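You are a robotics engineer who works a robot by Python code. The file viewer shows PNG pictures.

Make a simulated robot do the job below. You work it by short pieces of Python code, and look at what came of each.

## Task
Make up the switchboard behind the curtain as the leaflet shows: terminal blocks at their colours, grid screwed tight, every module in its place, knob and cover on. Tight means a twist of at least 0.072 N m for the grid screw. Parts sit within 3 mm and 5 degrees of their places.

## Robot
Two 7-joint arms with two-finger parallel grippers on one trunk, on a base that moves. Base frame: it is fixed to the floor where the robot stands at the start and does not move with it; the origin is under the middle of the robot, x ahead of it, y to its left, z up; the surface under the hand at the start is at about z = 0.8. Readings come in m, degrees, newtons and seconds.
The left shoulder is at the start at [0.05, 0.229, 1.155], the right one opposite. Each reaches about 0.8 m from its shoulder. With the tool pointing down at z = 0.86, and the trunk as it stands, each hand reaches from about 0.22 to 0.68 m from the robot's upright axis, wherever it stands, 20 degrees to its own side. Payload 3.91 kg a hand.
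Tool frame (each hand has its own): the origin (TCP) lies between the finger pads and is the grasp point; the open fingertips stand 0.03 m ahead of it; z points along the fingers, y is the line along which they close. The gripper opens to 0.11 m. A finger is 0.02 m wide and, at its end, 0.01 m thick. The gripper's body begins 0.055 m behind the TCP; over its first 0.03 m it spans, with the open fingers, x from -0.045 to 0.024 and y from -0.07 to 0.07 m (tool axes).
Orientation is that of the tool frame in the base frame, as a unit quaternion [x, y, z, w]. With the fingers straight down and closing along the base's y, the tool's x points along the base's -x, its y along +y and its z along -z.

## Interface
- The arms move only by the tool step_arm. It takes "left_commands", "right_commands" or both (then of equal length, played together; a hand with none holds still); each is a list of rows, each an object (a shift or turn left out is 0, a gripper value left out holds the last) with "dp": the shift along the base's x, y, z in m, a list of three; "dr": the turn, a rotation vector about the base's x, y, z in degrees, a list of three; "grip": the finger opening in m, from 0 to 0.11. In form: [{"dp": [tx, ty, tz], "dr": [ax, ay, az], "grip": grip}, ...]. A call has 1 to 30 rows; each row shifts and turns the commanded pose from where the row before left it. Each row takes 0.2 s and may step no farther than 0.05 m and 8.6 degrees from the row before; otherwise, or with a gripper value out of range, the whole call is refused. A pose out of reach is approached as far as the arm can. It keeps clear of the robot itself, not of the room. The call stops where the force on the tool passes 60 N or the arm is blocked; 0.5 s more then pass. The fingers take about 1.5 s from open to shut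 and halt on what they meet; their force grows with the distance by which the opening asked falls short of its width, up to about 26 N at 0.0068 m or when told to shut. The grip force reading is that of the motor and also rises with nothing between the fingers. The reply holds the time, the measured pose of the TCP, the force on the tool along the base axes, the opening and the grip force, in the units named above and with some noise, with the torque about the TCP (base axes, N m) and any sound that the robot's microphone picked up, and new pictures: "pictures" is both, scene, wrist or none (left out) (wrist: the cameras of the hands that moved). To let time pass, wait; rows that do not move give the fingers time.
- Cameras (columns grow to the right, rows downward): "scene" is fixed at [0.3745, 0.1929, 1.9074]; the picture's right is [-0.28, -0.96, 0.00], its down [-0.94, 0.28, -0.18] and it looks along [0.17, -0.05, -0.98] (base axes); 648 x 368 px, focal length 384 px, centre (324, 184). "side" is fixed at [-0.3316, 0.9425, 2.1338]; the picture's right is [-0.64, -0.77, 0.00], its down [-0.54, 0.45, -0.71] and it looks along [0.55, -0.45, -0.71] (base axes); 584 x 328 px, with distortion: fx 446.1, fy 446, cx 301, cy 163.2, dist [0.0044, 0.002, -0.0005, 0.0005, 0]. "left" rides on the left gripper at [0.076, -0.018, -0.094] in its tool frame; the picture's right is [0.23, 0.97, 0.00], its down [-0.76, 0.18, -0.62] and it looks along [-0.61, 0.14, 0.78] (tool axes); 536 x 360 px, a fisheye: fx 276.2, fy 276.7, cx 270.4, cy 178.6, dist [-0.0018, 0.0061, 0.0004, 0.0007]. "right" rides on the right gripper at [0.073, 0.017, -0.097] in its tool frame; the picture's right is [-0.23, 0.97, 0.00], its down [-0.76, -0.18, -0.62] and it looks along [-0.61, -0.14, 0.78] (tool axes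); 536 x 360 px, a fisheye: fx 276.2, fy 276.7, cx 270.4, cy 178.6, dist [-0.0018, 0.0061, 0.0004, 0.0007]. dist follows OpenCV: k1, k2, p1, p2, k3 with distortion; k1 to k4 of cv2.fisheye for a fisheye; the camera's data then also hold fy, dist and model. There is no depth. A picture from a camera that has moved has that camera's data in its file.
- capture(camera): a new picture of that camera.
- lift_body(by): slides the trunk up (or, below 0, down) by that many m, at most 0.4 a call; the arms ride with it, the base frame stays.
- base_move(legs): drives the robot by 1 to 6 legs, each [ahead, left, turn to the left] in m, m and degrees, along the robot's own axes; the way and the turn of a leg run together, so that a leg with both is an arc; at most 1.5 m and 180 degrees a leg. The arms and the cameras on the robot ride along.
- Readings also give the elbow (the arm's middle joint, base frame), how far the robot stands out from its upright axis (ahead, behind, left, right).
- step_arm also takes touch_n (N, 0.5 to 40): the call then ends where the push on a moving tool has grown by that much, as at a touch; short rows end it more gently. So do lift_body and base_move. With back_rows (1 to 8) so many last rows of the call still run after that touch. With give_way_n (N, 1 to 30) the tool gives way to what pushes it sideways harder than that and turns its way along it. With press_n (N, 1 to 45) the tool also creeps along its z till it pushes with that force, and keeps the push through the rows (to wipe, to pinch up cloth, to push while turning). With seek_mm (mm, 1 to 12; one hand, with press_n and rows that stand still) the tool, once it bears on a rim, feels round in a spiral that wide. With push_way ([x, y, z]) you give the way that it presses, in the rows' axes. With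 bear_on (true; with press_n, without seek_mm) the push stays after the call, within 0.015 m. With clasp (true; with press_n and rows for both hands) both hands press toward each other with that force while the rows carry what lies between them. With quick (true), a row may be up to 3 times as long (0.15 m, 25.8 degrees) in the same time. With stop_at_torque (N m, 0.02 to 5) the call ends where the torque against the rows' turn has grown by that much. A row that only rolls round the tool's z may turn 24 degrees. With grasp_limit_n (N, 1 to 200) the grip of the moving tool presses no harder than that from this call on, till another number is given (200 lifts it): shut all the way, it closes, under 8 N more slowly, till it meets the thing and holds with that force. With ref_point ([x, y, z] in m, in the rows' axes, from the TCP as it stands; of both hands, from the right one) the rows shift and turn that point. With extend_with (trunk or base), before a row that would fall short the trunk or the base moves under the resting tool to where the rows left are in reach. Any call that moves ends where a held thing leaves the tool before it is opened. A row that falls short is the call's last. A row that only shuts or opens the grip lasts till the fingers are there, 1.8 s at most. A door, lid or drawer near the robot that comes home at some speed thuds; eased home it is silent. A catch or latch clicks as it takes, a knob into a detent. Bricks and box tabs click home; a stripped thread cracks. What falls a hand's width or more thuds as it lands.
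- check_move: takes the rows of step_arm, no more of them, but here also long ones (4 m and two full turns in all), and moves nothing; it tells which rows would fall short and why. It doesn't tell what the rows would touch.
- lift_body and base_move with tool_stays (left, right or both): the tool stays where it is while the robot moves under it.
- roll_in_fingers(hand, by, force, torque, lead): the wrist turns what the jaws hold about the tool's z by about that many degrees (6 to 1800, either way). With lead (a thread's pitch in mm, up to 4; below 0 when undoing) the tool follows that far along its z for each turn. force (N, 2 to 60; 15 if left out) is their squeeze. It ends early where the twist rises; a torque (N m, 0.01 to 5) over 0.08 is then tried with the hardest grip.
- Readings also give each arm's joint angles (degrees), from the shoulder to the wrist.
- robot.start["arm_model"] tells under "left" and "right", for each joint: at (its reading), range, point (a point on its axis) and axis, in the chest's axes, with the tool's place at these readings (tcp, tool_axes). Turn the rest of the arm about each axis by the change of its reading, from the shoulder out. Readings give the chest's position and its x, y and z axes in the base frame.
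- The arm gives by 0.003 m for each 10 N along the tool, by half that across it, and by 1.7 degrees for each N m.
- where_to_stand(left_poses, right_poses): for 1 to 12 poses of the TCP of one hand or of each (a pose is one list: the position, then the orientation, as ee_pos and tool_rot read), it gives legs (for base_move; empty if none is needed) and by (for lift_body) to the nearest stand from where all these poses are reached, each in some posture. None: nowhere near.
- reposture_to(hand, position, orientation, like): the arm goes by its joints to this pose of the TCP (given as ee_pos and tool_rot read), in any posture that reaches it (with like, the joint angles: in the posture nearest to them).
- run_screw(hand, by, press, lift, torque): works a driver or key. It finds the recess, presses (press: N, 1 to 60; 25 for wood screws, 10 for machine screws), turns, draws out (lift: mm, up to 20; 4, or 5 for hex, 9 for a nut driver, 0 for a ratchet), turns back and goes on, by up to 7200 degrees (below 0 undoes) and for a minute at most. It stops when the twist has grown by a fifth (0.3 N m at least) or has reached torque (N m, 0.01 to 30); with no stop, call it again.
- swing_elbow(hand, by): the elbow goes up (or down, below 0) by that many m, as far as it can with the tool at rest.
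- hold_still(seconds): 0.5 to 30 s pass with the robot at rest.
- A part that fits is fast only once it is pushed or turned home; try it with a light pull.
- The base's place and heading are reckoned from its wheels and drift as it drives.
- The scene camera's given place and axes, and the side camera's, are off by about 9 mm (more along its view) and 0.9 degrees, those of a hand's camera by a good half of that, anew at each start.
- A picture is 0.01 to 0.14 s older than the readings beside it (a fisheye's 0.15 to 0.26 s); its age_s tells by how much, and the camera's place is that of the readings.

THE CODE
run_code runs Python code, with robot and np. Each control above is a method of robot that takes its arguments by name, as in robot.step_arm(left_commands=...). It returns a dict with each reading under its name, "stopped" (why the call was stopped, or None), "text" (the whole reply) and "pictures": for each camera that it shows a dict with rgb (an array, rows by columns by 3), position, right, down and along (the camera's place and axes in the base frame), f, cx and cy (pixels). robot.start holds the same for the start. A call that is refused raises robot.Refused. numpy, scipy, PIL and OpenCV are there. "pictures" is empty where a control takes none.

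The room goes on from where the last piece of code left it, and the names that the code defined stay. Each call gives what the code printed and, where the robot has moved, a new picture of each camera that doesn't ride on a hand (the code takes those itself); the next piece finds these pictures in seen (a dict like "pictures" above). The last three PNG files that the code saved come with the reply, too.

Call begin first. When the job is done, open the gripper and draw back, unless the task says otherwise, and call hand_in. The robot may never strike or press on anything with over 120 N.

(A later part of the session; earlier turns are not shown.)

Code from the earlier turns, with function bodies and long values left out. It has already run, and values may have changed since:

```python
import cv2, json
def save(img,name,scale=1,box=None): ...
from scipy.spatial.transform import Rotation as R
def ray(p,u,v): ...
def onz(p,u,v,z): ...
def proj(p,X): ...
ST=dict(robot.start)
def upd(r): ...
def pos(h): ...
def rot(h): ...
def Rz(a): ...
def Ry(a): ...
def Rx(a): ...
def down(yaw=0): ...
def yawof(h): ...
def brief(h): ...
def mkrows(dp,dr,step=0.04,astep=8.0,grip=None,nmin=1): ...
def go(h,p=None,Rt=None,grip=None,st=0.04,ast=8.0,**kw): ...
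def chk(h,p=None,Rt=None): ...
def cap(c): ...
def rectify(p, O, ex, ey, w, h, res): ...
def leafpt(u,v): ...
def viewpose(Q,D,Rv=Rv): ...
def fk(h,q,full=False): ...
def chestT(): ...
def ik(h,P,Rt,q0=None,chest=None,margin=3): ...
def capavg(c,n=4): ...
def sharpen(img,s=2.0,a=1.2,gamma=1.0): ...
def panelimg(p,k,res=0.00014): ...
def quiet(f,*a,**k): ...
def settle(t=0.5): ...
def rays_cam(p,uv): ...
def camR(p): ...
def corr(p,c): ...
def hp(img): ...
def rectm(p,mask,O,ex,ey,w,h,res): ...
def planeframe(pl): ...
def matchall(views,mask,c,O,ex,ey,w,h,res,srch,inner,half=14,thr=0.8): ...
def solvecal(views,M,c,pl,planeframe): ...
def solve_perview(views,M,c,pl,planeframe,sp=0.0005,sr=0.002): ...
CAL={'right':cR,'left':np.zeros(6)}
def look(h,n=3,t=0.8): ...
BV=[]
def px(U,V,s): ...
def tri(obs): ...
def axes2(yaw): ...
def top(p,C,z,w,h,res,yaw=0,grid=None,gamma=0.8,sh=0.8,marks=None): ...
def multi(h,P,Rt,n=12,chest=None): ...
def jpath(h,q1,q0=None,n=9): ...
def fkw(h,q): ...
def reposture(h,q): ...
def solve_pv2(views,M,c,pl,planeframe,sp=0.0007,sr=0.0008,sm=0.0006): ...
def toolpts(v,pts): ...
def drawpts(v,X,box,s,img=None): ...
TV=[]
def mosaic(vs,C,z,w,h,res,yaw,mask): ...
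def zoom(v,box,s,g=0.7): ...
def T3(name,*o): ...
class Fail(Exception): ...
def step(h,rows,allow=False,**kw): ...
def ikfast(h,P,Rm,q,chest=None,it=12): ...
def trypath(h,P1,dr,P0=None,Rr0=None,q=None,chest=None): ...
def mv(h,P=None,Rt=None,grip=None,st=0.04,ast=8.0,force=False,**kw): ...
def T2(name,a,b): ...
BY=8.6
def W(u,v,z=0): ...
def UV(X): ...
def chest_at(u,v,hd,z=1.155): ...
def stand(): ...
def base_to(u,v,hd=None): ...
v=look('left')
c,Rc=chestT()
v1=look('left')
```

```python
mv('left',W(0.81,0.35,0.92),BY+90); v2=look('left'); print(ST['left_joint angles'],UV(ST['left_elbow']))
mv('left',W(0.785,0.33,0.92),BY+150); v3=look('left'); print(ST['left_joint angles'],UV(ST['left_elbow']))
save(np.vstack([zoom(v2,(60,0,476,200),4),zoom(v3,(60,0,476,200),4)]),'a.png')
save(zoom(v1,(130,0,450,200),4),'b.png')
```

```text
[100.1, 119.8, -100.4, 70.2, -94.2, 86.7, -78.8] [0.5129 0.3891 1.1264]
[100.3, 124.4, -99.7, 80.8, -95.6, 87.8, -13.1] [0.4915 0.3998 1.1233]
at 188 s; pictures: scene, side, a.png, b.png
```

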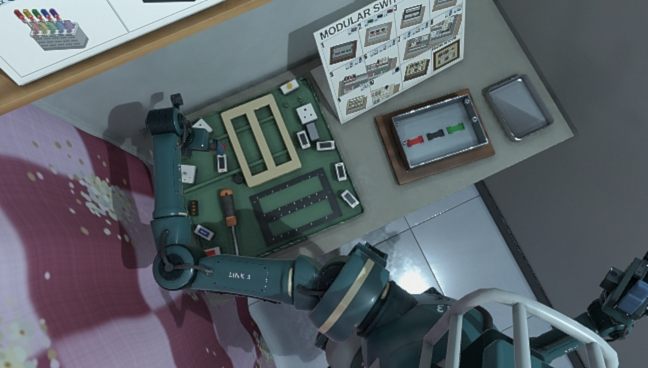

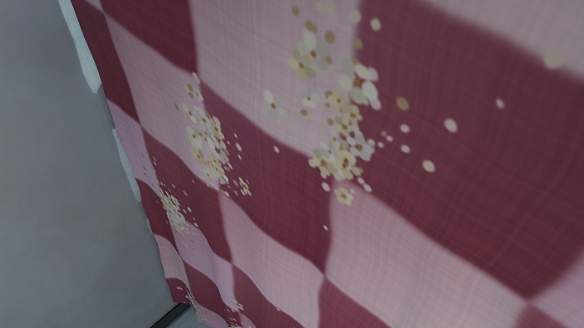

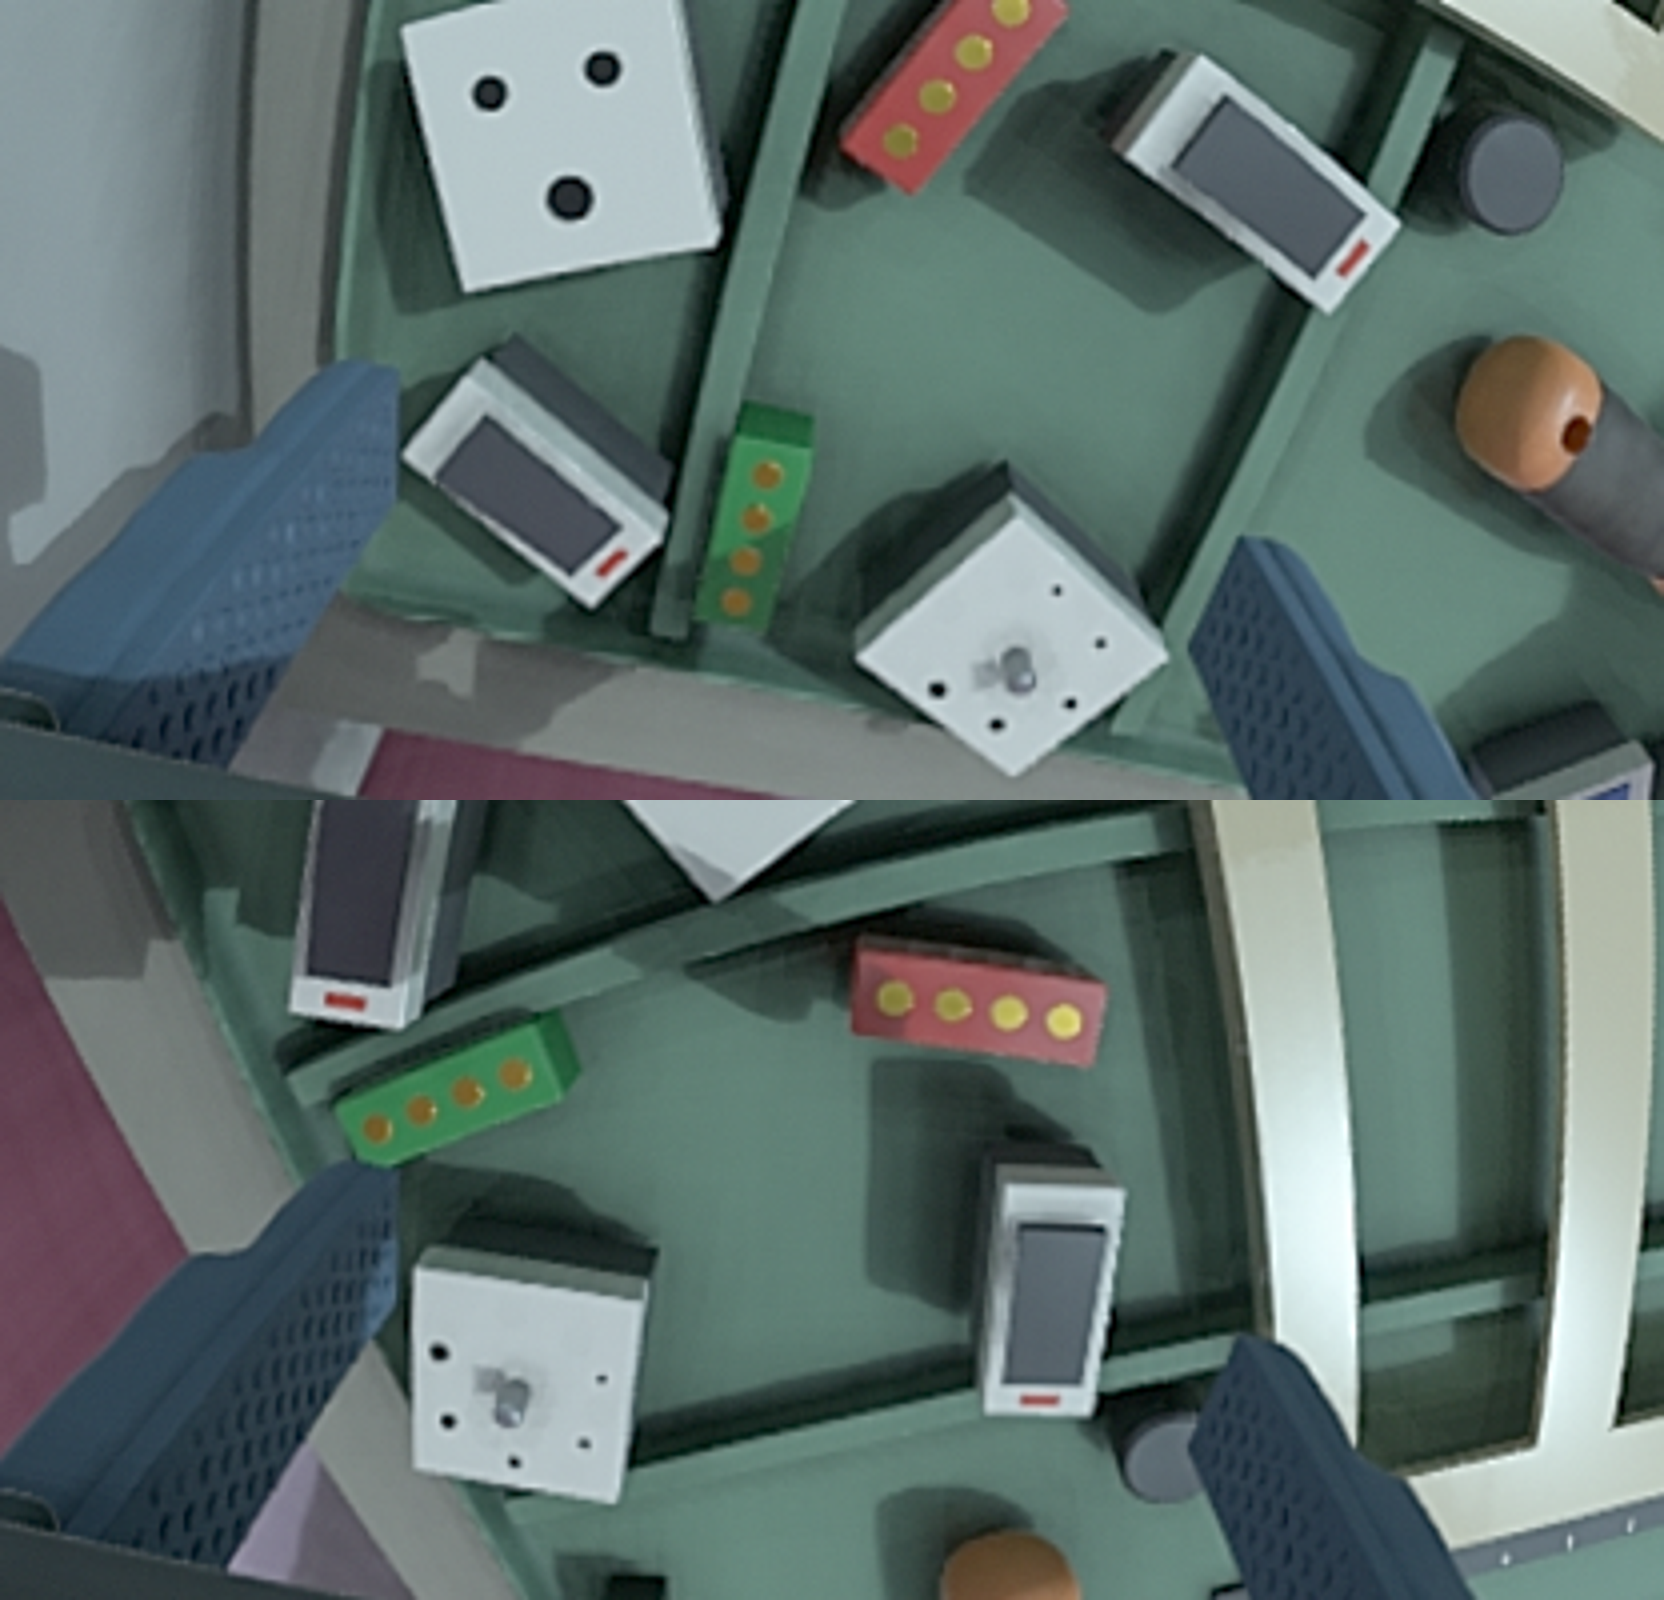

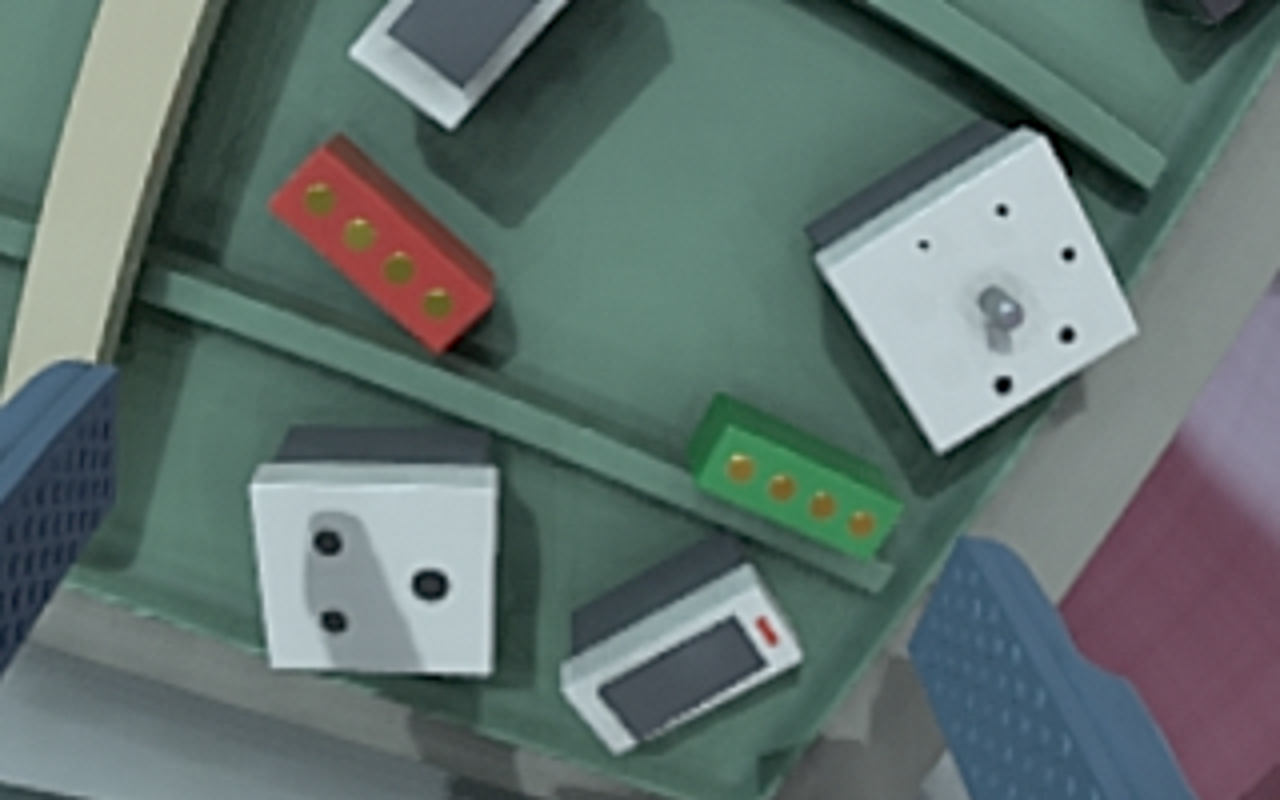

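```python
def Z1(U,V): return (v1,tuple(np.array(px(U,V,4))+[130,0]))
def Z2(U,V): return (v2,tuple(np.array(px(U,V,4))+[60,0]))
def Z3(U,V): return (v3,tuple(np.array(px(U,V-800,4))+[60,0]))
D={}
def TT(n,*o):
    X,e_=tri(o); D[n]=X; print(n,UV(X),e_)
TT('r1',Z1(319,199),Z2(1011,9),Z3(1064,1021)); TT('r4',Z1(437,303),Z2(900,141),Z3(895,999))
TT('rc1',Z1(268,205),Z3(1106,985)); TT('rc2',Z1(323,150),Z3(1091,1067),Z2(1069,8)); TT('rc3',Z1(494,299),Z2(912,194),Z3(853,1032)); TT('rc4',Z1(440,355),Z2(842,148),Z3(857,950))
TT('g1',Z1(740,467),Z2(768,474),Z3(515,1074)); TT('g4',Z1(861,523),Z2(736,601),Z3(377,1128))
TT('gtop',Z1(730,427),Z2(811,449),Z3(563,1094)); TT('gbot',Z1(718,394),Z2(812,412),Z3(582,1069))
TT('rib',Z1(877,592),Z2(652,636),Z3(288,1078)); TT('rib2',Z1(893,568),Z2(686,638),Z3(305,1106))
TT('s_a',Z1(251,487),Z2(672,-10)); TT('s_b',Z1(499,485),Z2(717,245),Z3(716,903)); TT('s_c',Z1(493,674),Z2(466,293)); TT('s_d',Z1(272,668),Z2(403,31))
TT('s_e',Z1(430,585),Z2(569,198)); TT('s_l',Z1(328,542),Z2(602,69)); TT('s_n',Z1(334,621),Z2(490,93))
TT('g_a',Z1(816,262),Z2(1018,528),Z3(646,1297)); TT('g_b',Z1(1042,140),Z2(1168,659),Z3(617,1503)); TT('g_c',Z1(1138,331),Z2(1012,776),Z3(413,1483)); TT('g_d',Z1(940,454),Z2(857,658),Z3(414,1266))
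TT('g_alow',Z2(1011,494),Z3(646,1277)); TT('g_abot',Z1(806,228),Z2(1008,461),Z3(658,1250)); TT('spindle',Z1(1003,313),Z2(1020,676),Z3(511,1409))
TT('w_a',Z2(1201,76),Z3(1004,1187),Z1(449,130)); TT('w_b',Z2(1401,224),Z3(1094,1416)); TT('w_c',Z2(1329,314),Z3(984,1414)); TT('w_d',Z2(1123,157),Z1(450,130),Z3(1004,1187))
TT('w1_a',Z1(803,658),Z2(591,608),Z3(291,1011)); TT('w1_b',Z1(755,590),Z2(666,538),Z3(403,1029)); TT('w1_c',Z1(616,753),Z2(403,457));
TT('rock1',Z1(767,667),Z2(574,579),Z3(307,977)); TT('rock2',Z1(734,616),Z2(622,527),Z3(391,988)); TT('mark',Z1(766,631),Z2(611,563),Z3(345,1002))
for a,b in (('r1','r4'),('g1','g4'),('rc1','rc2'),('rc2','rc3'),('rc3','rc4'),('s_b','s_c'),('s_c','s_d'),('g_a','g_b'),('g_b','g_c'),('g_c','g_d'),('g_d','g_a'),('w_b','w_c'),('w_c','w_d'),('w1_a','w1_b'),('w1_a','w1_c'),('s_l','s_n')): print(a,b,round(np.linalg.norm(D[a]-D[b])*1000,1))
```

```text
r1 [0.7934 0.2817 0.8217] [0.14 0.23 0.28]
r4 [0.8055 0.3093 0.8216] [0.14 0.42 0.34]
rc1 [0.7978 0.2726 0.8207] [0.22 0.22]
rc2 [0.7841 0.2791 0.8223] [0.59 0.46 0.36]
rc3 [0.8012 0.3185 0.82  ] [0.66 0.18 0.59]
rc4 [0.8153 0.3131 0.8209] [0.44 0.23 0.3 ]
g1 [0.815  0.3781 0.8209] [0.04 0.26 0.22]
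g4 [0.816  0.4084 0.8208] [0.06 0.29 0.25]
gtop [0.8079 0.3718 0.8201] [0.63 0.45 0.33]
gbot [0.8079 0.3717 0.8023] [0.61 0.7  0.38]
rib [0.8325 0.4246 0.8149] [0.34 0.54 0.24]
rib2 [0.8254 0.4245 0.8142] [0.19 0.04 0.15]
s_a [0.8458 0.2888 0.8405] [1.3 1.3]
s_b [0.8321 0.3319 0.8324] [0.78 0.25 0.58]
s_c [0.8742 0.347  0.8336] [0.23 0.23]
s_d [0.8892 0.3017 0.8358] [0.02 0.02]
s_e [0.858  0.3274 0.8337] [0.06 0.06]
s_l [0.8558 0.3049 0.8338] [0.05 0.05]
s_n [0.8736 0.3112 0.834 ] [0.11 0.11]
g_a [0.7684 0.369  0.8346] [1.72 2.53 1.12]
g_b [0.728  0.3927 0.8359] [0.23 0.42 0.39]
g_c [0.7493 0.4303 0.8373] [0.55 1.92 2.03]
g_d [0.7906 0.4081 0.8342] [0.34 0.17 0.19]
g_alow [0.7686 0.3701 0.8239] [0.11 0.11]
g_abot [0.7664 0.3712 0.806 ] [0.26 0.17 0.1 ]
spindle [0.7592 0.4003 0.8415] [0.21 0.42 0.32]
w_a [0.7689 0.2946 0.8391] [12.22  6.44  5.94]
w_b [0.7232 0.2942 0.8418] [0.08 0.08]
w_c [0.7279 0.3145 0.8387] [0.23 0.23]
w_d [0.771  0.3003 0.8351] [0.56 0.16 0.46]
w1_a [0.8446 0.4068 0.8345] [0.15 0.3  0.34]
w1_b [0.8323 0.3878 0.8362] [0.48 0.45 0.18]
w1_c [0.8845 0.3807 0.8339] [0.04 0.04]
rock1 [0.8485 0.3997 0.8364] [0.05 0.04 0.02]
rock2 [0.8402 0.3871 0.8356] [0.37 0.37 0.43]
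mark [0.8416 0.3961 0.8345] [0.06 0.35 0.31]
r1 r4 30.1
g1 g4 30.3
rc1 rc2 15.2
rc2 rc3 43.1
rc3 rc4 15.1
s_b s_c 44.7
s_c s_d 47.7
g_a g_b 46.8
g_b g_c 43.2
g_c g_d 47.1
g_d g_a 45.0
w_b w_c 21.1
w_c w_d 45.5
w1_a w1_b 22.6
w1_a w1_c 47.7
s_l s_n 18.9
at 188 s; pictures: none, as the robot has not moved
```

```python
mv('left',W(0.78,0.3,0.98),BY+120)
mv('left',W(0.63,-0.05,1.0),BY+100)
BX=[]
for P,yw in((W(0.575,-0.255,0.925),92),(W(0.55,-0.26,0.925),182),(W(0.575,-0.31,0.925),272),(W(0.585,-0.30,0.925),2)):
    try: mv('left',P,yw)
    except Fail as e_: print(e_); continue
    BX.append(look('left')); print(brief('left'),ST['left_joint angles'])
save(np.vstack([zoom(v,(0,0,536,200),3) for v in BX[:2]]),'a.png');save(np.vstack([zoom(v,(0,0,536,200),3) for v in BX[2:]]),'b.png')
```

```text
left p=[ 0.6079 -0.1646  0.9267] yaw=91.8 z=[ 0.004  0.001 -1.   ] F=[-0.2, -0.5, 0.8] T=[0.0, 0.04, -0.01] gap=0.1099 gf=0.0 t=194.0 [88.7, 46.3, -95.5, 90.9, -91.1, 83.5, 8.1]
left p=[ 0.5804 -0.1768  0.9247] yaw=-178.1 z=[ 0.006 -0.002 -1.   ] F=[0.6, 0.0, 0.4] T=[-0.01, -0.04, 0.03] gap=0.1099 gf=0.2 t=197.6 [88.6, 43.8, -95.4, 93.4, -91.7, 83.7, 103.2]
no path by own IK: err 8.7 q [ 115.   22. -145.   74.  -48.   59.  170.]
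left p=[ 0.624  -0.21    0.9228] yaw=2.1 z=[ 0.002  0.006 -1.   ] F=[-0.3, 0.7, -0.6] T=[-0.01, 0.02, -0.01] gap=0.1099 gf=0.1 t=203.3 [88.1, 37.8, -95.0, 77.3, -90.1, 83.9, -86.8]
at 203 s; pictures: scene, side, a.png, b.png
```

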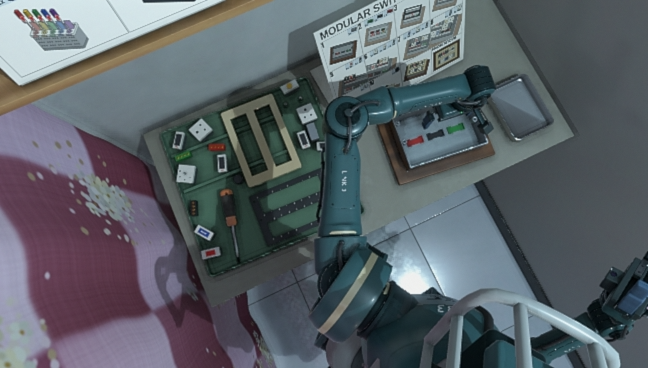

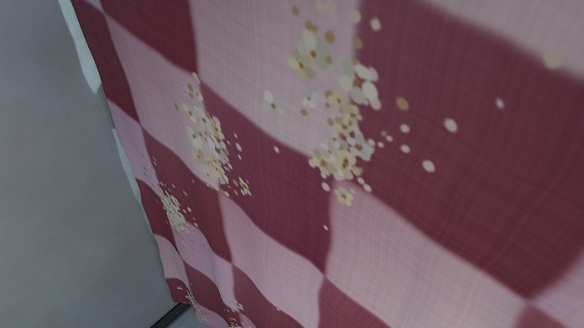

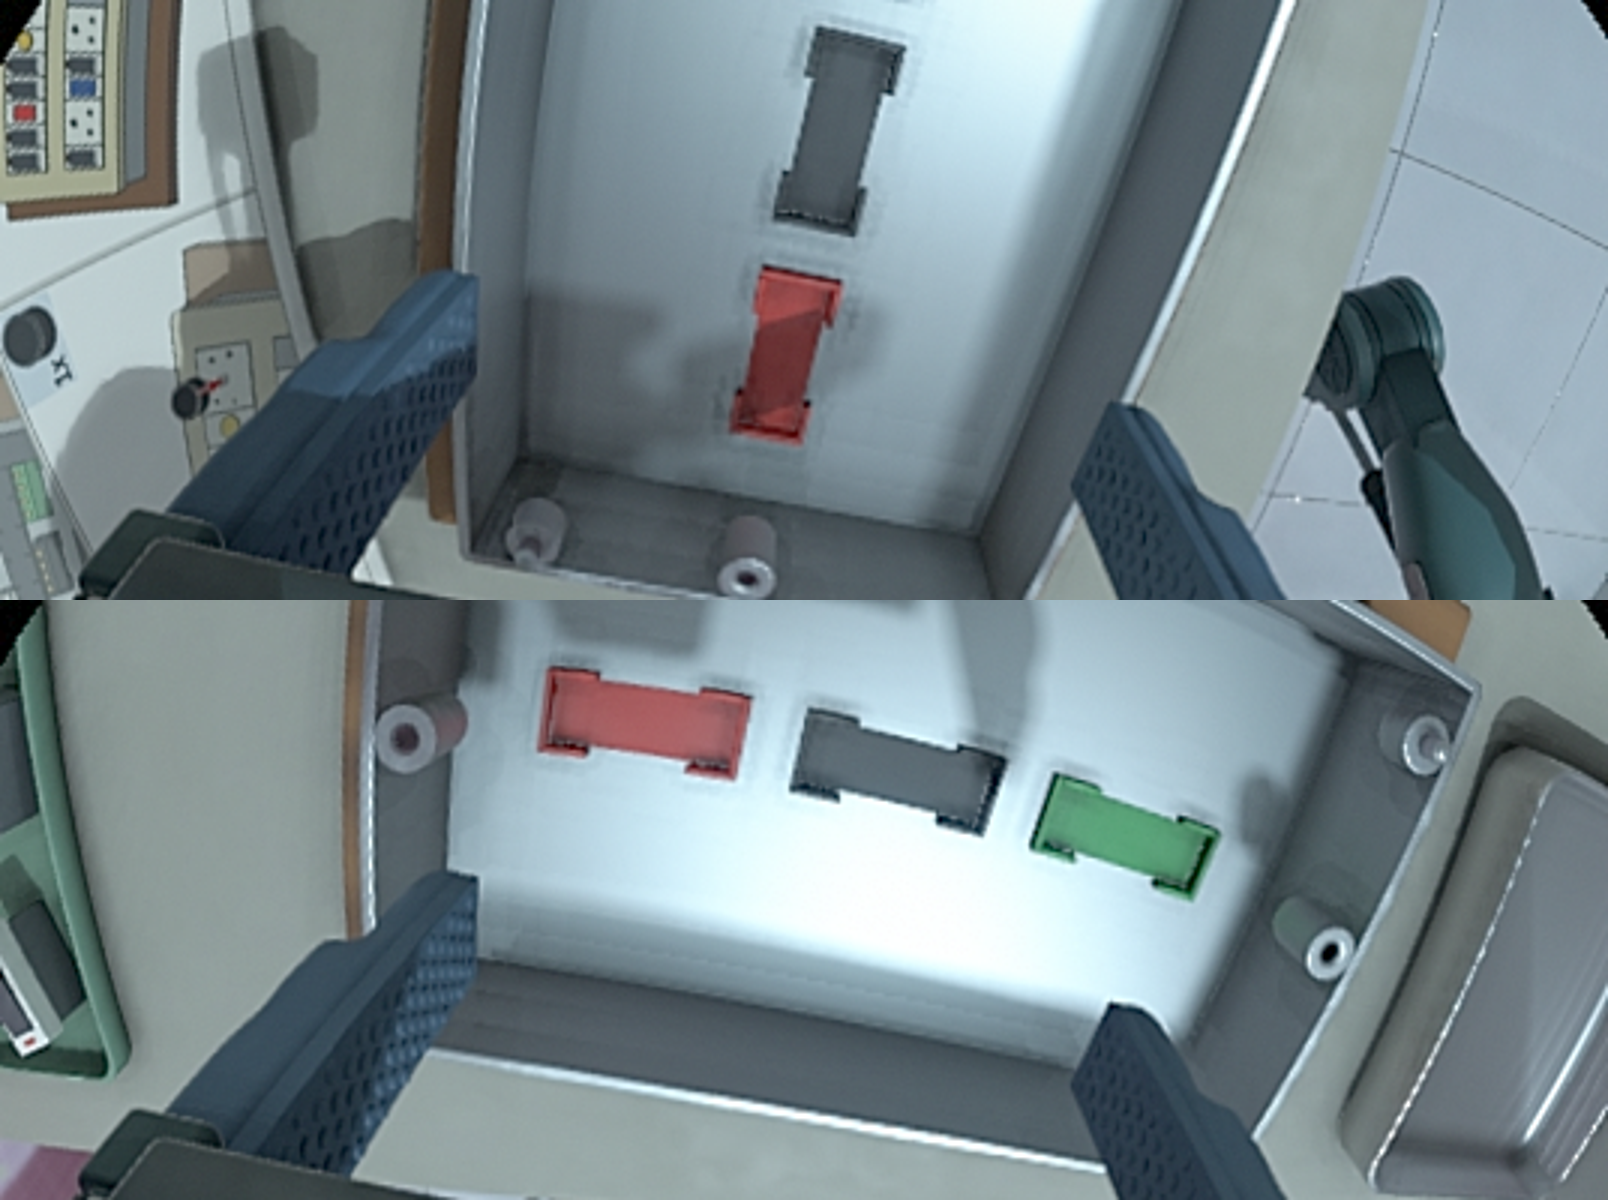

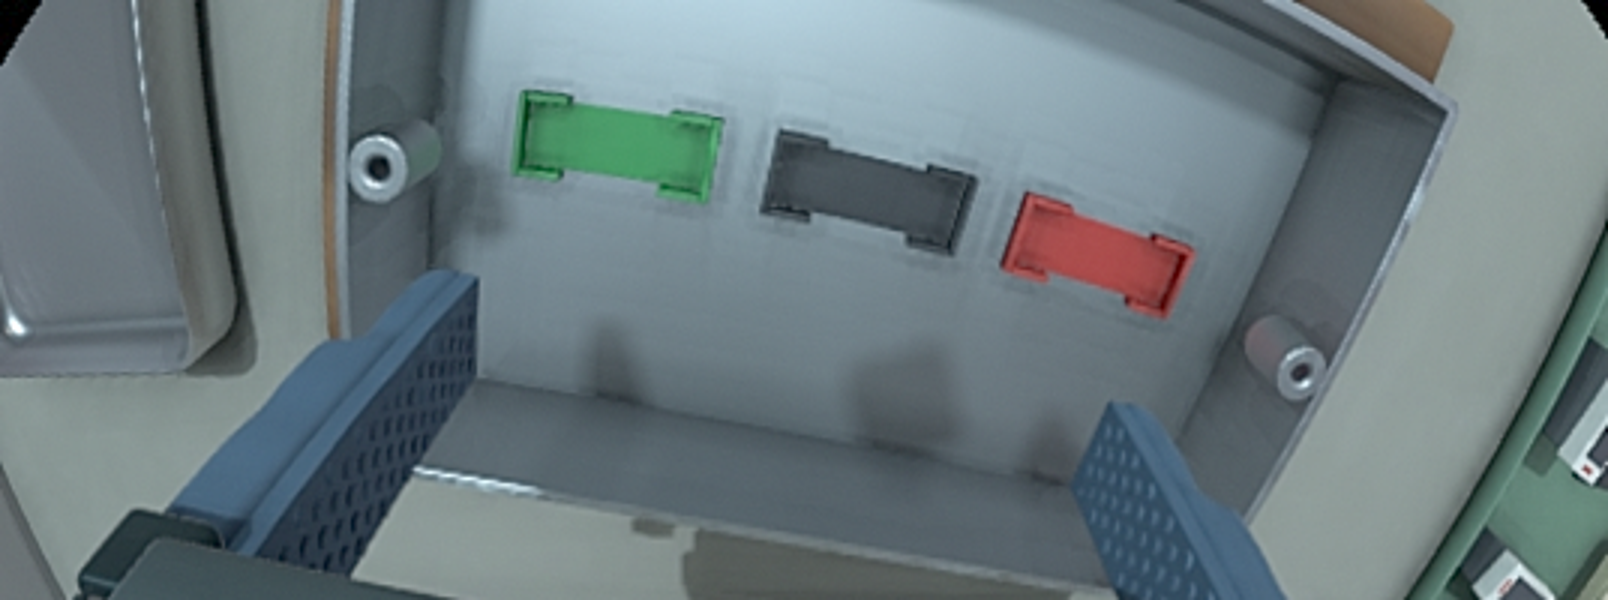

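```python
def B(k,U,V): return (BX[k],px(U,V-(600 if k==1 else 0),3))
def TW(n,*o):
    X,e_=tri(o); D[n]=X; print(n,X,e_); return X
TW('bossL',B(0,747,578),B(1,405,738),B(2,1301,372)); TW('bossR',B(1,1331,953),B(2,379,168))
TW('pinL',B(0,524,556),(BV[0],px(951,187,2.2))); TW('pinRtip',B(1,1437,748),B(1,1437,748),(BV[1],px(736,329,2.2)))
TW('redFL',B(0,731,433),B(1,549,668),B(2,1168,319)); TW('redNL',B(0,802,444),B(1,539,751),B(2,1194,249)); TW('redNR',B(0,841,281),B(1,736,779),B(2,1027,194)); TW('redFR',B(0,763,268),B(1,750,696),B(2,1003,270))
TW('blkFL',B(0,774,220),B(1,808,710),B(2,951,254)); TW('blkNL',B(0,854,235),B(1,790,791),B(2,976,178));TW('blkNR',B(0,905,46),B(1,983,834),B(2,780,130)); TW('blkFR',B(0,817,28),B(1,1006,759),B(2,761,211))
TW('grFL',B(1,1055,774),B(2,708,202)); TW('grNL',B(1,1030,849),B(2,723,119));TW('grNR',B(1,1195,899),B(2,521,92));TW('grFR',B(1,1220,829),B(2,513,175))
TW('floorNL',B(0,980,535),B(1,449,868),B(2,1335,78)); TW('rimNL',B(2,1457,104),B(0,1024,610))
ctr=(D['bossL']+D['bossR'])/2; d_=D['bossL']-D['bossR']; yawB=np.degrees(np.arctan2(-d_[0],d_[1])); print(ctr,yawB,np.linalg.norm(d_))
a1,a2=axes2(yawB)
for n in('redFL','redNL','redNR','redFR','blkFL','blkNL','blkNR','blkFR','grFL','grNL','grNR','grFR','floorNL','rimNL','pinL','pinRtip'): print(n,np.round([(D[n]-ctr)@a1*1000,(D[n]-ctr)@a2*1000,D[n][2]*1000],1))
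```

```text
bossL [ 0.6031 -0.0932  0.8645] [0.33 0.69 0.8 ]
bossR [ 0.61   -0.2999  0.8647] [0.58 0.58]
pinL [ 0.6605 -0.0856  0.8639] [0.17 0.17]
pinRtip [ 0.6655 -0.297   0.8705] [0.19 0.19 0.37]
redFL [ 0.6138 -0.1103  0.8254] [0.66 1.39 0.96]
redNL [ 0.5932 -0.1107  0.8237] [0.31 0.89 0.59]
redNR [ 0.5952 -0.1594  0.8224] [0.24 0.59 0.74]
redFR [ 0.6158 -0.1582  0.823 ] [0.72 0.73 0.54]
blkFL [ 0.6158 -0.1719  0.8232] [0.54 0.63 0.15]
blkNL [ 0.5954 -0.1726  0.8227] [0.15 0.58 0.46]
blkNR [ 0.597  -0.2212  0.822 ] [0.32 1.05 0.83]
blkFR [ 0.6175 -0.2202  0.8229] [0.43 0.75 0.32]
grFL [ 0.6182 -0.2334  0.8226] [0.42 0.42]
grNL [ 0.5974 -0.2345  0.8218] [0.54 0.54]
grNR [ 0.5995 -0.284   0.8224] [0.91 0.91]
grFR [ 0.6206 -0.2829  0.8217] [0.34 0.34]
floorNL [ 0.5322 -0.0766  0.7973] [11.34 14.25  3.53]
rimNL [ 0.5307 -0.0993  0.872 ] [5.4 5.4]
[ 0.6065 -0.1965  0.8646] 1.92429327325944 0.2068286915865667
redFL [ 10.1  86.  825.4]
redNL [-10.4  86.2 823.7]
redNR [-10.1  37.5 822.4]
redFR [ 10.5  38.  823. ]
blkFL [ 10.1  24.3 823.2]
blkNL [-10.3  24.2 822.7]
blkNR [-10.3 -24.3 822. ]
blkFR [ 10.2 -24.1 822.9]
grFL [ 10.4 -37.3 822.6]
grNL [-10.4 -37.7 821.8]
grNR [-10.  -87.2 822.4]
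grFR [ 11.2 -86.8 821.7]
floorNL [-70.3 122.3 797.3]
rimNL [-72.5  99.7 872. ]
pinL [ 57.6 109.1 863.9]
pinRtip [  55.5 -102.5  870.5]
at 203 s; pictures: none, as the robot has not moved
```

```python
BOX=dict(c=np.array([0.6065,-0.1965,0.8646]),yaw=1.92)
ref=look('left')
def shift_vs(ref,img,C,z,w=0.19,h=0.04,yaw=1.9):
    a=top(ref,C,z,w,h,0.0002,yaw,sh=0); q=dict(ref); q['rgb']=img; b=top(q,C,z,w+0.03,h+0.03,0.0002,yaw,sh=0)
    cc=cv2.matchTemplate(b,a,cv2.TM_CCOEFF_NORMED); _,mx,_,(i,j)=cv2.minMaxLoc(cc)
    di=0.5*(cc[j,i-1]-cc[j,i+1])/(cc[j,i-1]-2*mx+cc[j,i+1]); dj=0.5*(cc[j-1,i]-cc[j+1,i])/(cc[j-1,i]-2*mx+cc[j+1,i])
    return np.array([(j+dj-75)*0.2,(i+di-75)*0.2])
def rep(tag):
    v=look('left',2,0.6); print(tag,'read',np.round((v['tcp']-ref['tcp'])*1000,2),'img',np.round(shift_vs(ref,v['rgb'],BOX['c'],0.8225),2),'rot',np.round(np.degrees(R.from_matrix(camR(v)@camR(ref).T).as_rotvec()),2),'chest',ST['chest position'])
for i in range(3): settle(2); rep('hold')
for i in range(3): step('left',[{}]); rep('zero')
for d in ([5,0,0],[-5,0,0],[0,5,0],[0,-5,0],[1,0,0],[-1,0,0],[0,0.5,0],[0,-0.5,0]): step('left',[{'dp':[x/1000 for x in d]}]); rep(str(d))
for d in ([0,0,30],[30,30,0]):
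    step('left',[{'dp':[x/1000 for x in d]}]); step('left',[{'dp':[-x/1000 for x in d]}]); rep('out-back')
```

```text
hold read [0. 0. 0.] img [-0.04 -0.01] rot [ 0.  0. -0.] chest [0.1045, 0.0789, 1.1583]
hold read [0. 0. 0.] img [-0.03 -0.01] rot [ 0.  0. -0.] chest [0.1045, 0.0789, 1.1583]
hold read [ 0.   0.  -0.1] img [-0.04 -0.  ] rot [ 0.  0. -0.] chest [0.1045, 0.0789, 1.1583]
  >> left_mean force: [0.08, -0.1, 0.22]
  >> right_mean force: [0.53, -0.05, 0.11]
zero read [0. 0. 0.] img [-0.04 -0.  ] rot [ 0.  0. -0.] chest [0.1045, 0.0789, 1.1583]
  >> left_mean force: [0.18, -0.65, 0.24]
  >> right_mean force: [0.25, 0.52, 0.29]
zero read [0. 0. 0.] img [-0.04 -0.01] rot [ 0.  0. -0.] chest [0.1045, 0.0789, 1.1583]
  >> left_mean force: [0.12, -0.24, 0.11]
  >> right_mean force: [0.31, -0.03, 0.32]
zero read [ 0.   0.  -0.1] img [-0.03 -0.  ] rot [ 0.  0. -0.] chest [0.1045, 0.0789, 1.1583]
[5, 0, 0] read [ 5.4 -0.2  0.3] img [4.18 0.09] rot [-0.09 -0.03 -0.03] chest [0.1045, 0.0789, 1.1583]
[-5, 0, 0] read [0.5 0.9 0.2] img [-0.12  0.48] rot [-0.04 -0.05  0.06] chest [0.1045, 0.0789, 1.1583]
[0, 5, 0] read [0.1 5.8 1.6] img [-0.82  4.98] rot [ 0.02 -0.07  0.01] chest [0.1045, 0.0789, 1.1583]
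[0, -5, 0] read [1.1 1.4 0.5] img [-0.2   0.43] rot [ 0.02 -0.09 -0.02] chest [0.1045, 0.0789, 1.1583]
[1, 0, 0] read [2.  0.3 0.5] img [0.79 0.21] rot [0.   0.03 0.04] chest [0.1045, 0.0789, 1.1583]
[-1, 0, 0] read [-0.4  1.3  0.2] img [-0.21  0.52] rot [-0.03 -0.02 -0.04] chest [0.1045, 0.0789, 1.1583]
[0, 0.5, 0] read [-0.4  1.3  0.2] img [-0.16  0.55] rot [-0.03 -0.02 -0.04] chest [0.1045, 0.0789, 1.1583]
[0, -0.5, 0] read [-0.4  1.3  0.2] img [-0.2   0.51] rot [-0.03 -0.02 -0.04] chest [0.1045, 0.0789, 1.1583]
out-back read [ 1.4  0.7 -0.2] img [0.97 0.44] rot [ 0.02 -0.08  0.04] chest [0.1046, 0.0789, 1.1583]
out-back read [1.3 0.7 2. ] img [ 0.88 -0.23] rot [-0.02 -0.03  0.  ] chest [0.1045, 0.0789, 1.1583]
at 227 s; pictures: scene, side
```

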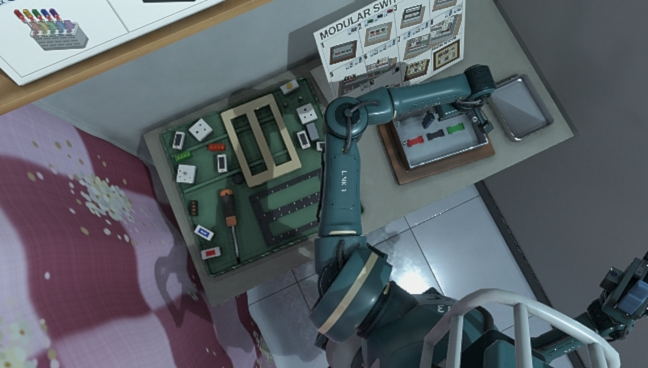

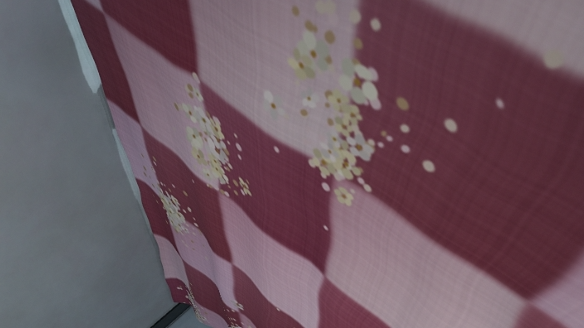

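```python
EST={h:np.array(ST[h+'_ee_pos'],float) for h in('left','right')}
LASTREAD={h:EST[h].copy() for h in EST}
def upd(r,moved=None):
    for k,v in r.items():
        if k!='pictures': ST[k]=v
    for h in EST:
        rd=np.array(ST[h+'_ee_pos'],float)
        if moved and h in moved:
            EST[h]=EST[h]+moved[h]; d=rd-EST[h]; far=np.linalg.norm(moved[h])
            if np.linalg.norm(d)>0.0035: EST[h]=rd
            elif np.linalg.norm(rd-LASTREAD[h])>0.00025: EST[h]=EST[h]+d*(0.6 if far>0.08 else 0.3)
        elif np.linalg.norm(rd-LASTREAD[h])>0.00025:
            d=rd-EST[h]; EST[h]=rd if np.linalg.norm(d)>0.002 else EST[h]+0.5*d
        LASTREAD[h]=rd
    return r
def pos(h): return EST[h].copy()
def rd(h): return np.array(ST[h+'_ee_pos'],float)
def step(h,rows,allow=False,**kw):
    r=robot.step_arm(**{h+'_commands':rows},**kw)
    plain=not r['stopped'] and not any(k in kw for k in('press_n','give_way_n','ref_point'))
    upd(r,{h:np.sum([x.get('dp',[0,0,0]) for x in rows],0)} if plain else None)
    if not plain: EST[h]=rd(h)
    extra=[l for l in r['text'].split('\n') if l.split(':')[0] not in robot.start and 'allow a turn' not in l and 'mean force' not in l and l.strip()]
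    for l in extra: print('  >>',l)
    r['extra']=extra
    if not allow and (r['stopped'] or any('out of reach' in l for l in extra)): print(brief(h)); raise Fail(str(r['stopped']))
    return r
# tool-to-camera mount from the data
def toolrot_from_cam(h,p): return R.from_matrix(camR(p)@MOUNT[h][0].T)
MOUNT={}
for h,vs in(('left',BX+[v1,v2,v3]+TV),('right',BV)):
    Rm=R.from_matrix([v['rot'].as_matrix().T@camR(v['raw']) for v in vs]).mean().as_matrix()
    t=np.mean([ (camR(v['raw'])@Rm.T).T@(v['raw']['position']-v['tcp']) for v in vs],0); MOUNT[h]=(Rm,t); print(h,t)
def look(h,n=3,t=0.7):
    settle(t); p=capavg(h,n); Rt=toolrot_from_cam(h,p)
    p2=dict(p); p2['position']=pos(h)+Rt.apply(MOUNT[h][1])
    q=corr(p2,CAL[h]); q['raw']=p; q['hand']=h; q['tcp']=pos(h); q['rot']=Rt; q['gap']=ST[h+'_finger_gap']; return q
def grip(h,g,**kw):
    r=step(h,[{'grip':float(g)}],**kw); return r
def fine(h,P,yaw,n=2):
    Rt=yaw if isinstance(yaw,R) else down(yaw)
    for i in range(n):
        dr=np.degrees((Rt*rot(h).inv()).as_rotvec()); dp=np.array(P)-pos(h)
        if np.linalg.norm(dr)<0.2 and np.linalg.norm(dp)<0.0005: break
        step(h,mkrows(dp,dr,0.02,4))
def dz(h,d,st=0.01,**kw): return step(h,mkrows([0,0,d],[0,0,0],st),**kw)
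mv('left',pos('left')+[0,0,0.07])
mv('left',W(0.7,0.05,1.0),BY+66)
redc=(D['r1']+D['r4'])/2; yw=BY+66.3
mv('left',[redc[0],redc[1],0.90],yw,grip=0.024); fine('left',[redc[0],redc[1],0.885],yw)
v=look('left'); print(brief('left'))
save(np.hstack([zoom(v,(170,20,370,220),3.5),top(v,redc,0.8212,0.07,0.07,0.0001,yw,grid=0.01)]),'a.png')
```

```text
left [ 0.0772 -0.0184 -0.0936]
right [ 0.0729  0.0173 -0.0963]
left p=[0.7463 0.4117 0.885 ] yaw=74.7 z=[ 0.001 -0.002 -1.   ] F=[0.8, 0.4, 0.6] T=[0.01, 0.02, 0.02] gap=0.0238 gf=0.0 t=234.7
at 235 s; pictures: scene, side, a.png
```

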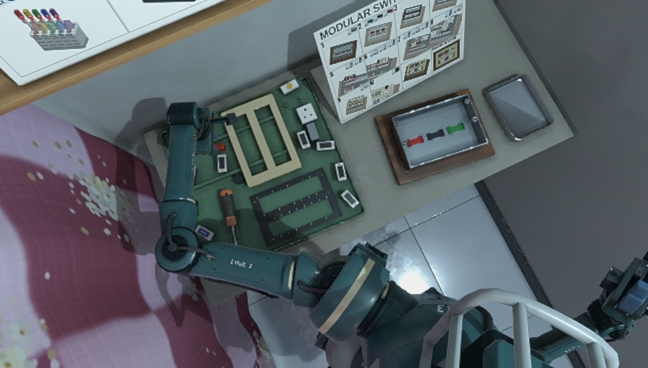

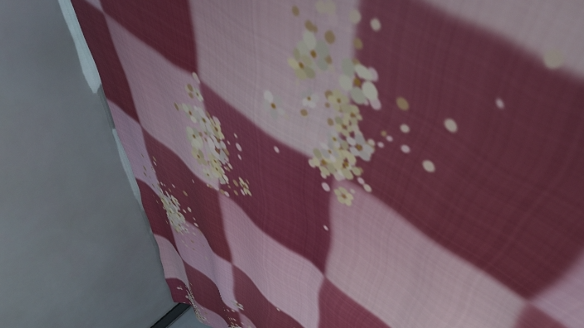

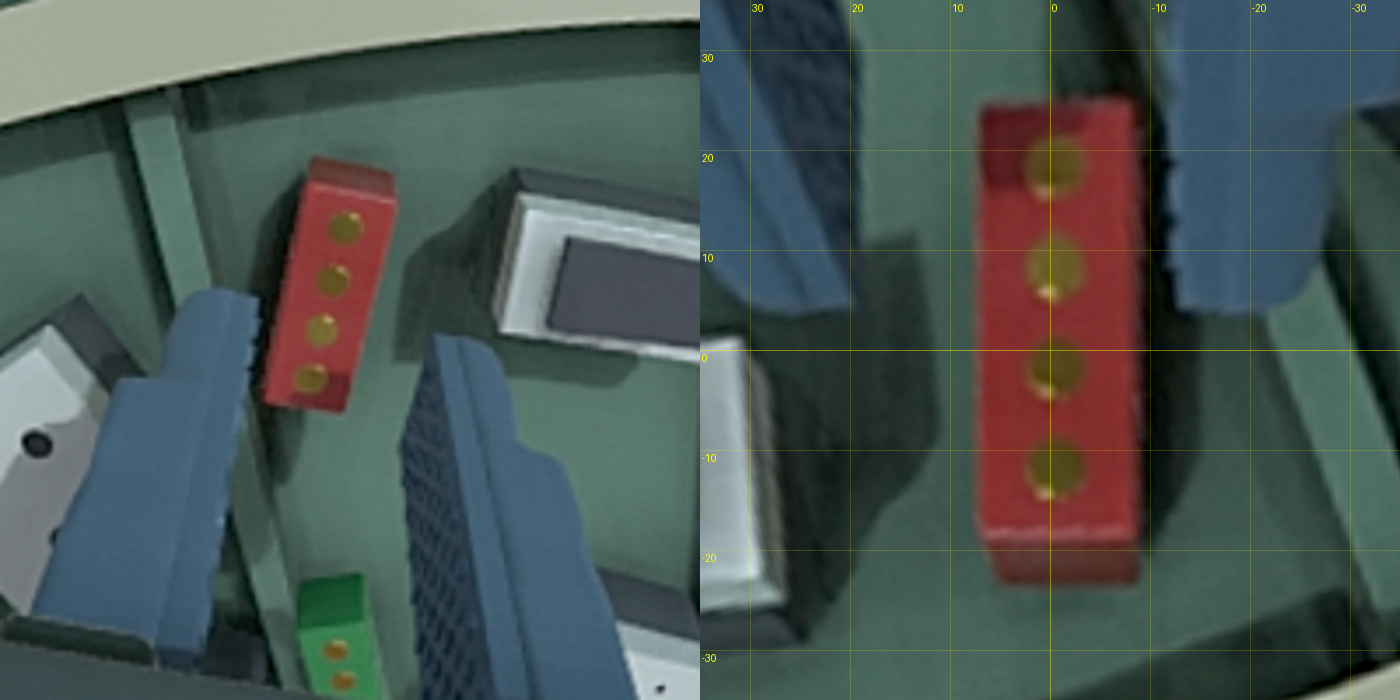

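```python
Rm,t=MOUNT['left']
for n,vv in zip(['bx0','bx1','bx2','v1','v2','v3','tv0','tv1','tv2','tv3'],BX+[v1,v2,v3]+TV):
    Rt=camR(vv['raw'])@Rm.T; print(n,np.round(Rt.T@(vv['raw']['position']-vv['tcp'])*1000,2),np.round(np.degrees((R.from_matrix(Rt)*vv['rot'].inv()).as_rotvec()),2))
Rt=camR(v['raw'])@Rm.T; print('now',np.round(Rt.T@(v['raw']['position']-rd('left'))*1000,2),pos('left'),rd('left'),ST['chest position'],ST['robot x, y, heading'],ST['chest axes'])
vraw=corr(v['raw'],CAL['left'])
print(onz(vraw,*(np.array(px(345,228,3.5))+[170,20]),0.8216),D['r1'],onz(vraw,*(np.array(px(311,378,3.5))+[170,20]),0.8216),D['r4'],onz(vraw,*(np.array(px(336,651,3.5))+[170,20]),0.8209),D['g1'])
```

```text
bx0 [ 78.06 -18.3  -92.55] [-0.11  0.21  0.03]
bx1 [ 77.49 -16.61 -93.31] [ 0.09 -0.02 -0.06]
bx2 [ 76.11 -17.79 -95.41] [-0.09  0.17  0.04]
v1 [ 77.46 -18.49 -93.4 ] [ 0.05 -0.09 -0.02]
v2 [ 76.55 -18.25 -92.72] [ 0.05 -0.02 -0.1 ]
v3 [ 77.81 -16.12 -92.75] [-0.01  0.09  0.07]
tv0 [ 77.13 -18.48 -93.26] [-0.01 -0.08 -0.05]
tv1 [ 77.21 -20.91 -93.66] [-0.   -0.08 -0.07]
tv2 [ 78.25 -18.68 -94.97] [-0.12 -0.1   0.07]
tv3 [ 75.97 -19.95 -93.92] [0.02 0.14 0.06]
now [ 77.97 -18.39 -92.85] [0.7463 0.4117 0.885 ] [0.7452 0.411  0.8858] [0.1041, 0.0775, 1.1553] [0.1041, 0.0835, -51.7] [[0.6217, -0.7833, 0.0], [0.7833, 0.6217, 0.0], [0.0, 0.0, 1.0]]
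[0.7425 0.3985 0.8216] [0.7424 0.3972 0.8217] [0.7502 0.4275 0.8216] [0.7501 0.4262 0.8216] [0.7494 0.498  0.8209] [0.7493 0.4957 0.8209]
at 235 s; pictures: none, as the robot has not moved
```

```python
MOUNT['left']=(MOUNT['left'][0],np.array([0.0767,-0.0183,-0.0937]))
def topraw(p,C,z,w,h,res,yaw):
    a1,a2=axes2(yaw); O=np.array([C[0],C[1],z])+a1*h/2+a2*w/2
    img=rectify(p,O,-a2,-a1,w,h,res)
    return img,(lambda u,v: O-np.multiply.outer((np.asarray(u)+.5)*res,a2)-np.multiply.outer((np.asarray(v)+.5)*res,a1))
def wrap(a,m=360): return (a+m/2)%m-m/2
def findblock(v,C,z,yaw):
    img,f=topraw(v,C,z,0.03,0.06,0.0002,yaw); g=cv2.GaussianBlur(img,(0,0),1.5).astype(float)+6
    r_,g_,b_=g[...,0],g[...,1],g[...,2]
    sc_=(np.minimum(r_,g_)-b_)/(np.maximum(r_,g_))
    m=(sc_>0.17).astype(np.uint8); n,lab,st,cen=cv2.connectedComponentsWithStats(m)
    idx=[i for i in range(1,n) if 200<st[i,4]<1300]
    P=np.array([f(*cen[i]) for i in idx])
    if len(P)!=4: raise Fail(f'{len(P)} screws found {st[1:,4]}')
    c=P.mean(0); d=np.linalg.svd(P-c)[2][0]; a=np.degrees(np.arctan2(d[1],d[0])); a=yaw+wrap(a-yaw,180)
    return c,a,np.ptp(P@d)
v=look('left'); c,a,L=findblock(v,redc,0.8212,yw); print(c,a,L,c-pos('left'))
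fine('left',[c[0],c[1],0.862],a)
v=look('left'); c,a,L=findblock(v,c,0.8212,a); print(c,a,L,c-pos('left'))
r=mv('left',[c[0],c[1],0.841],a,st=0.005,touch_n=3)
print(brief('left'))
v=look('left'); im1_=zoom(v,(170,20,370,220),3.5)
grip('left',0.0); print(brief('left'))
v=look('left'); print(findblock(v,c,0.8212,a),pos('left'))
save(np.hstack([im1_,zoom(v,(170,20,370,220),3.5)]),'a.png')
```

```text
[0.7477 0.4152 0.8212] 74.94571527363446 0.03041072323557148 [ 0.0014  0.0035 -0.0638]
[0.747  0.4141 0.8212] 75.10794177180072 0.03032311631687601 [-0.0009 -0.0008 -0.0411]
  >> stopped in row 5 (left hand): the force on the tool changed by as much as was asked; the commanded pose now lies on the row's line, as far along as the tool got
left p=[0.7452 0.4126 0.8462] yaw=75.2 z=[ 0.  0. -1.] F=[0.5, 0.2, -0.4] T=[0.03, -0.04, 0.03] gap=0.0237 gf=0.0 t=239.0
Traceback (most recent call last):
  File "code52", line 21, in <module>
    r=mv('left',[c[0],c[1],0.841],a,st=0.005,touch_n=3)
  File "code39", line 43, in mv
    r=step(h,rows[:30],**kw); rows=rows[30:]
  File "code50", line 27, in step
    if not allow and (r['stopped'] or any('out of reach' in l for l in extra)): print(brief(h)); raise Fail(str(r['stopped']))
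                                                                                                 ^^^^^^^^^^^^^^^^^^^^^^^^^^^^^
Fail: stopped in row 5 (left hand): the force on the tool changed by as much as was asked; the commanded pose now lies on the row's line, as far along as the tool got
at 239 s; pictures: scene, side
```

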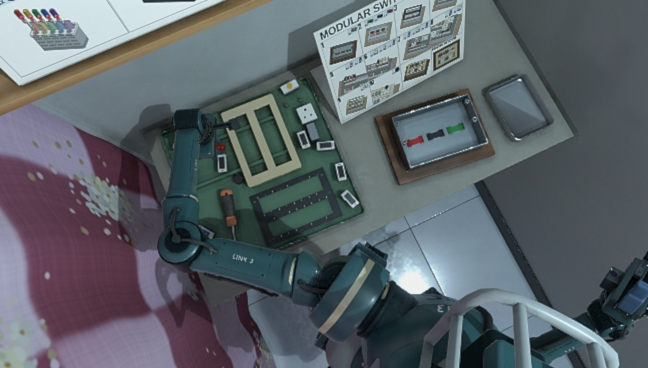

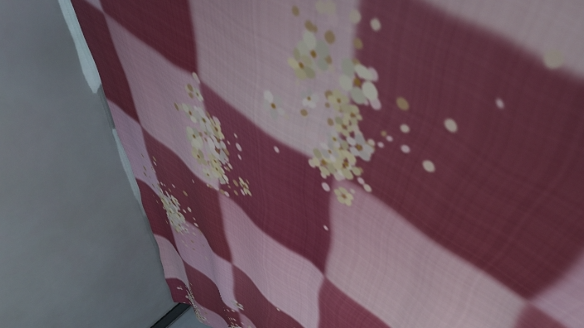

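```python
v=look('left'); print(brief('left'), findblock(v,c,0.8212,a))
save(np.hstack([zoom(v,(150,20,400,220),4)]),'a.png')
```

```text
left p=[0.7452 0.4126 0.8462] yaw=75.2 z=[ 0.  0. -1.] F=[-0.3, -1.3, -0.2] T=[-0.02, -0.01, -0.02] gap=0.0237 gf=0.1 t=239.7 (array([0.7459, 0.4123, 0.8212]), np.float64(75.03818184911945), np.float64(0.030441879211933087))
at 240 s; pictures: scene, side, a.png
```

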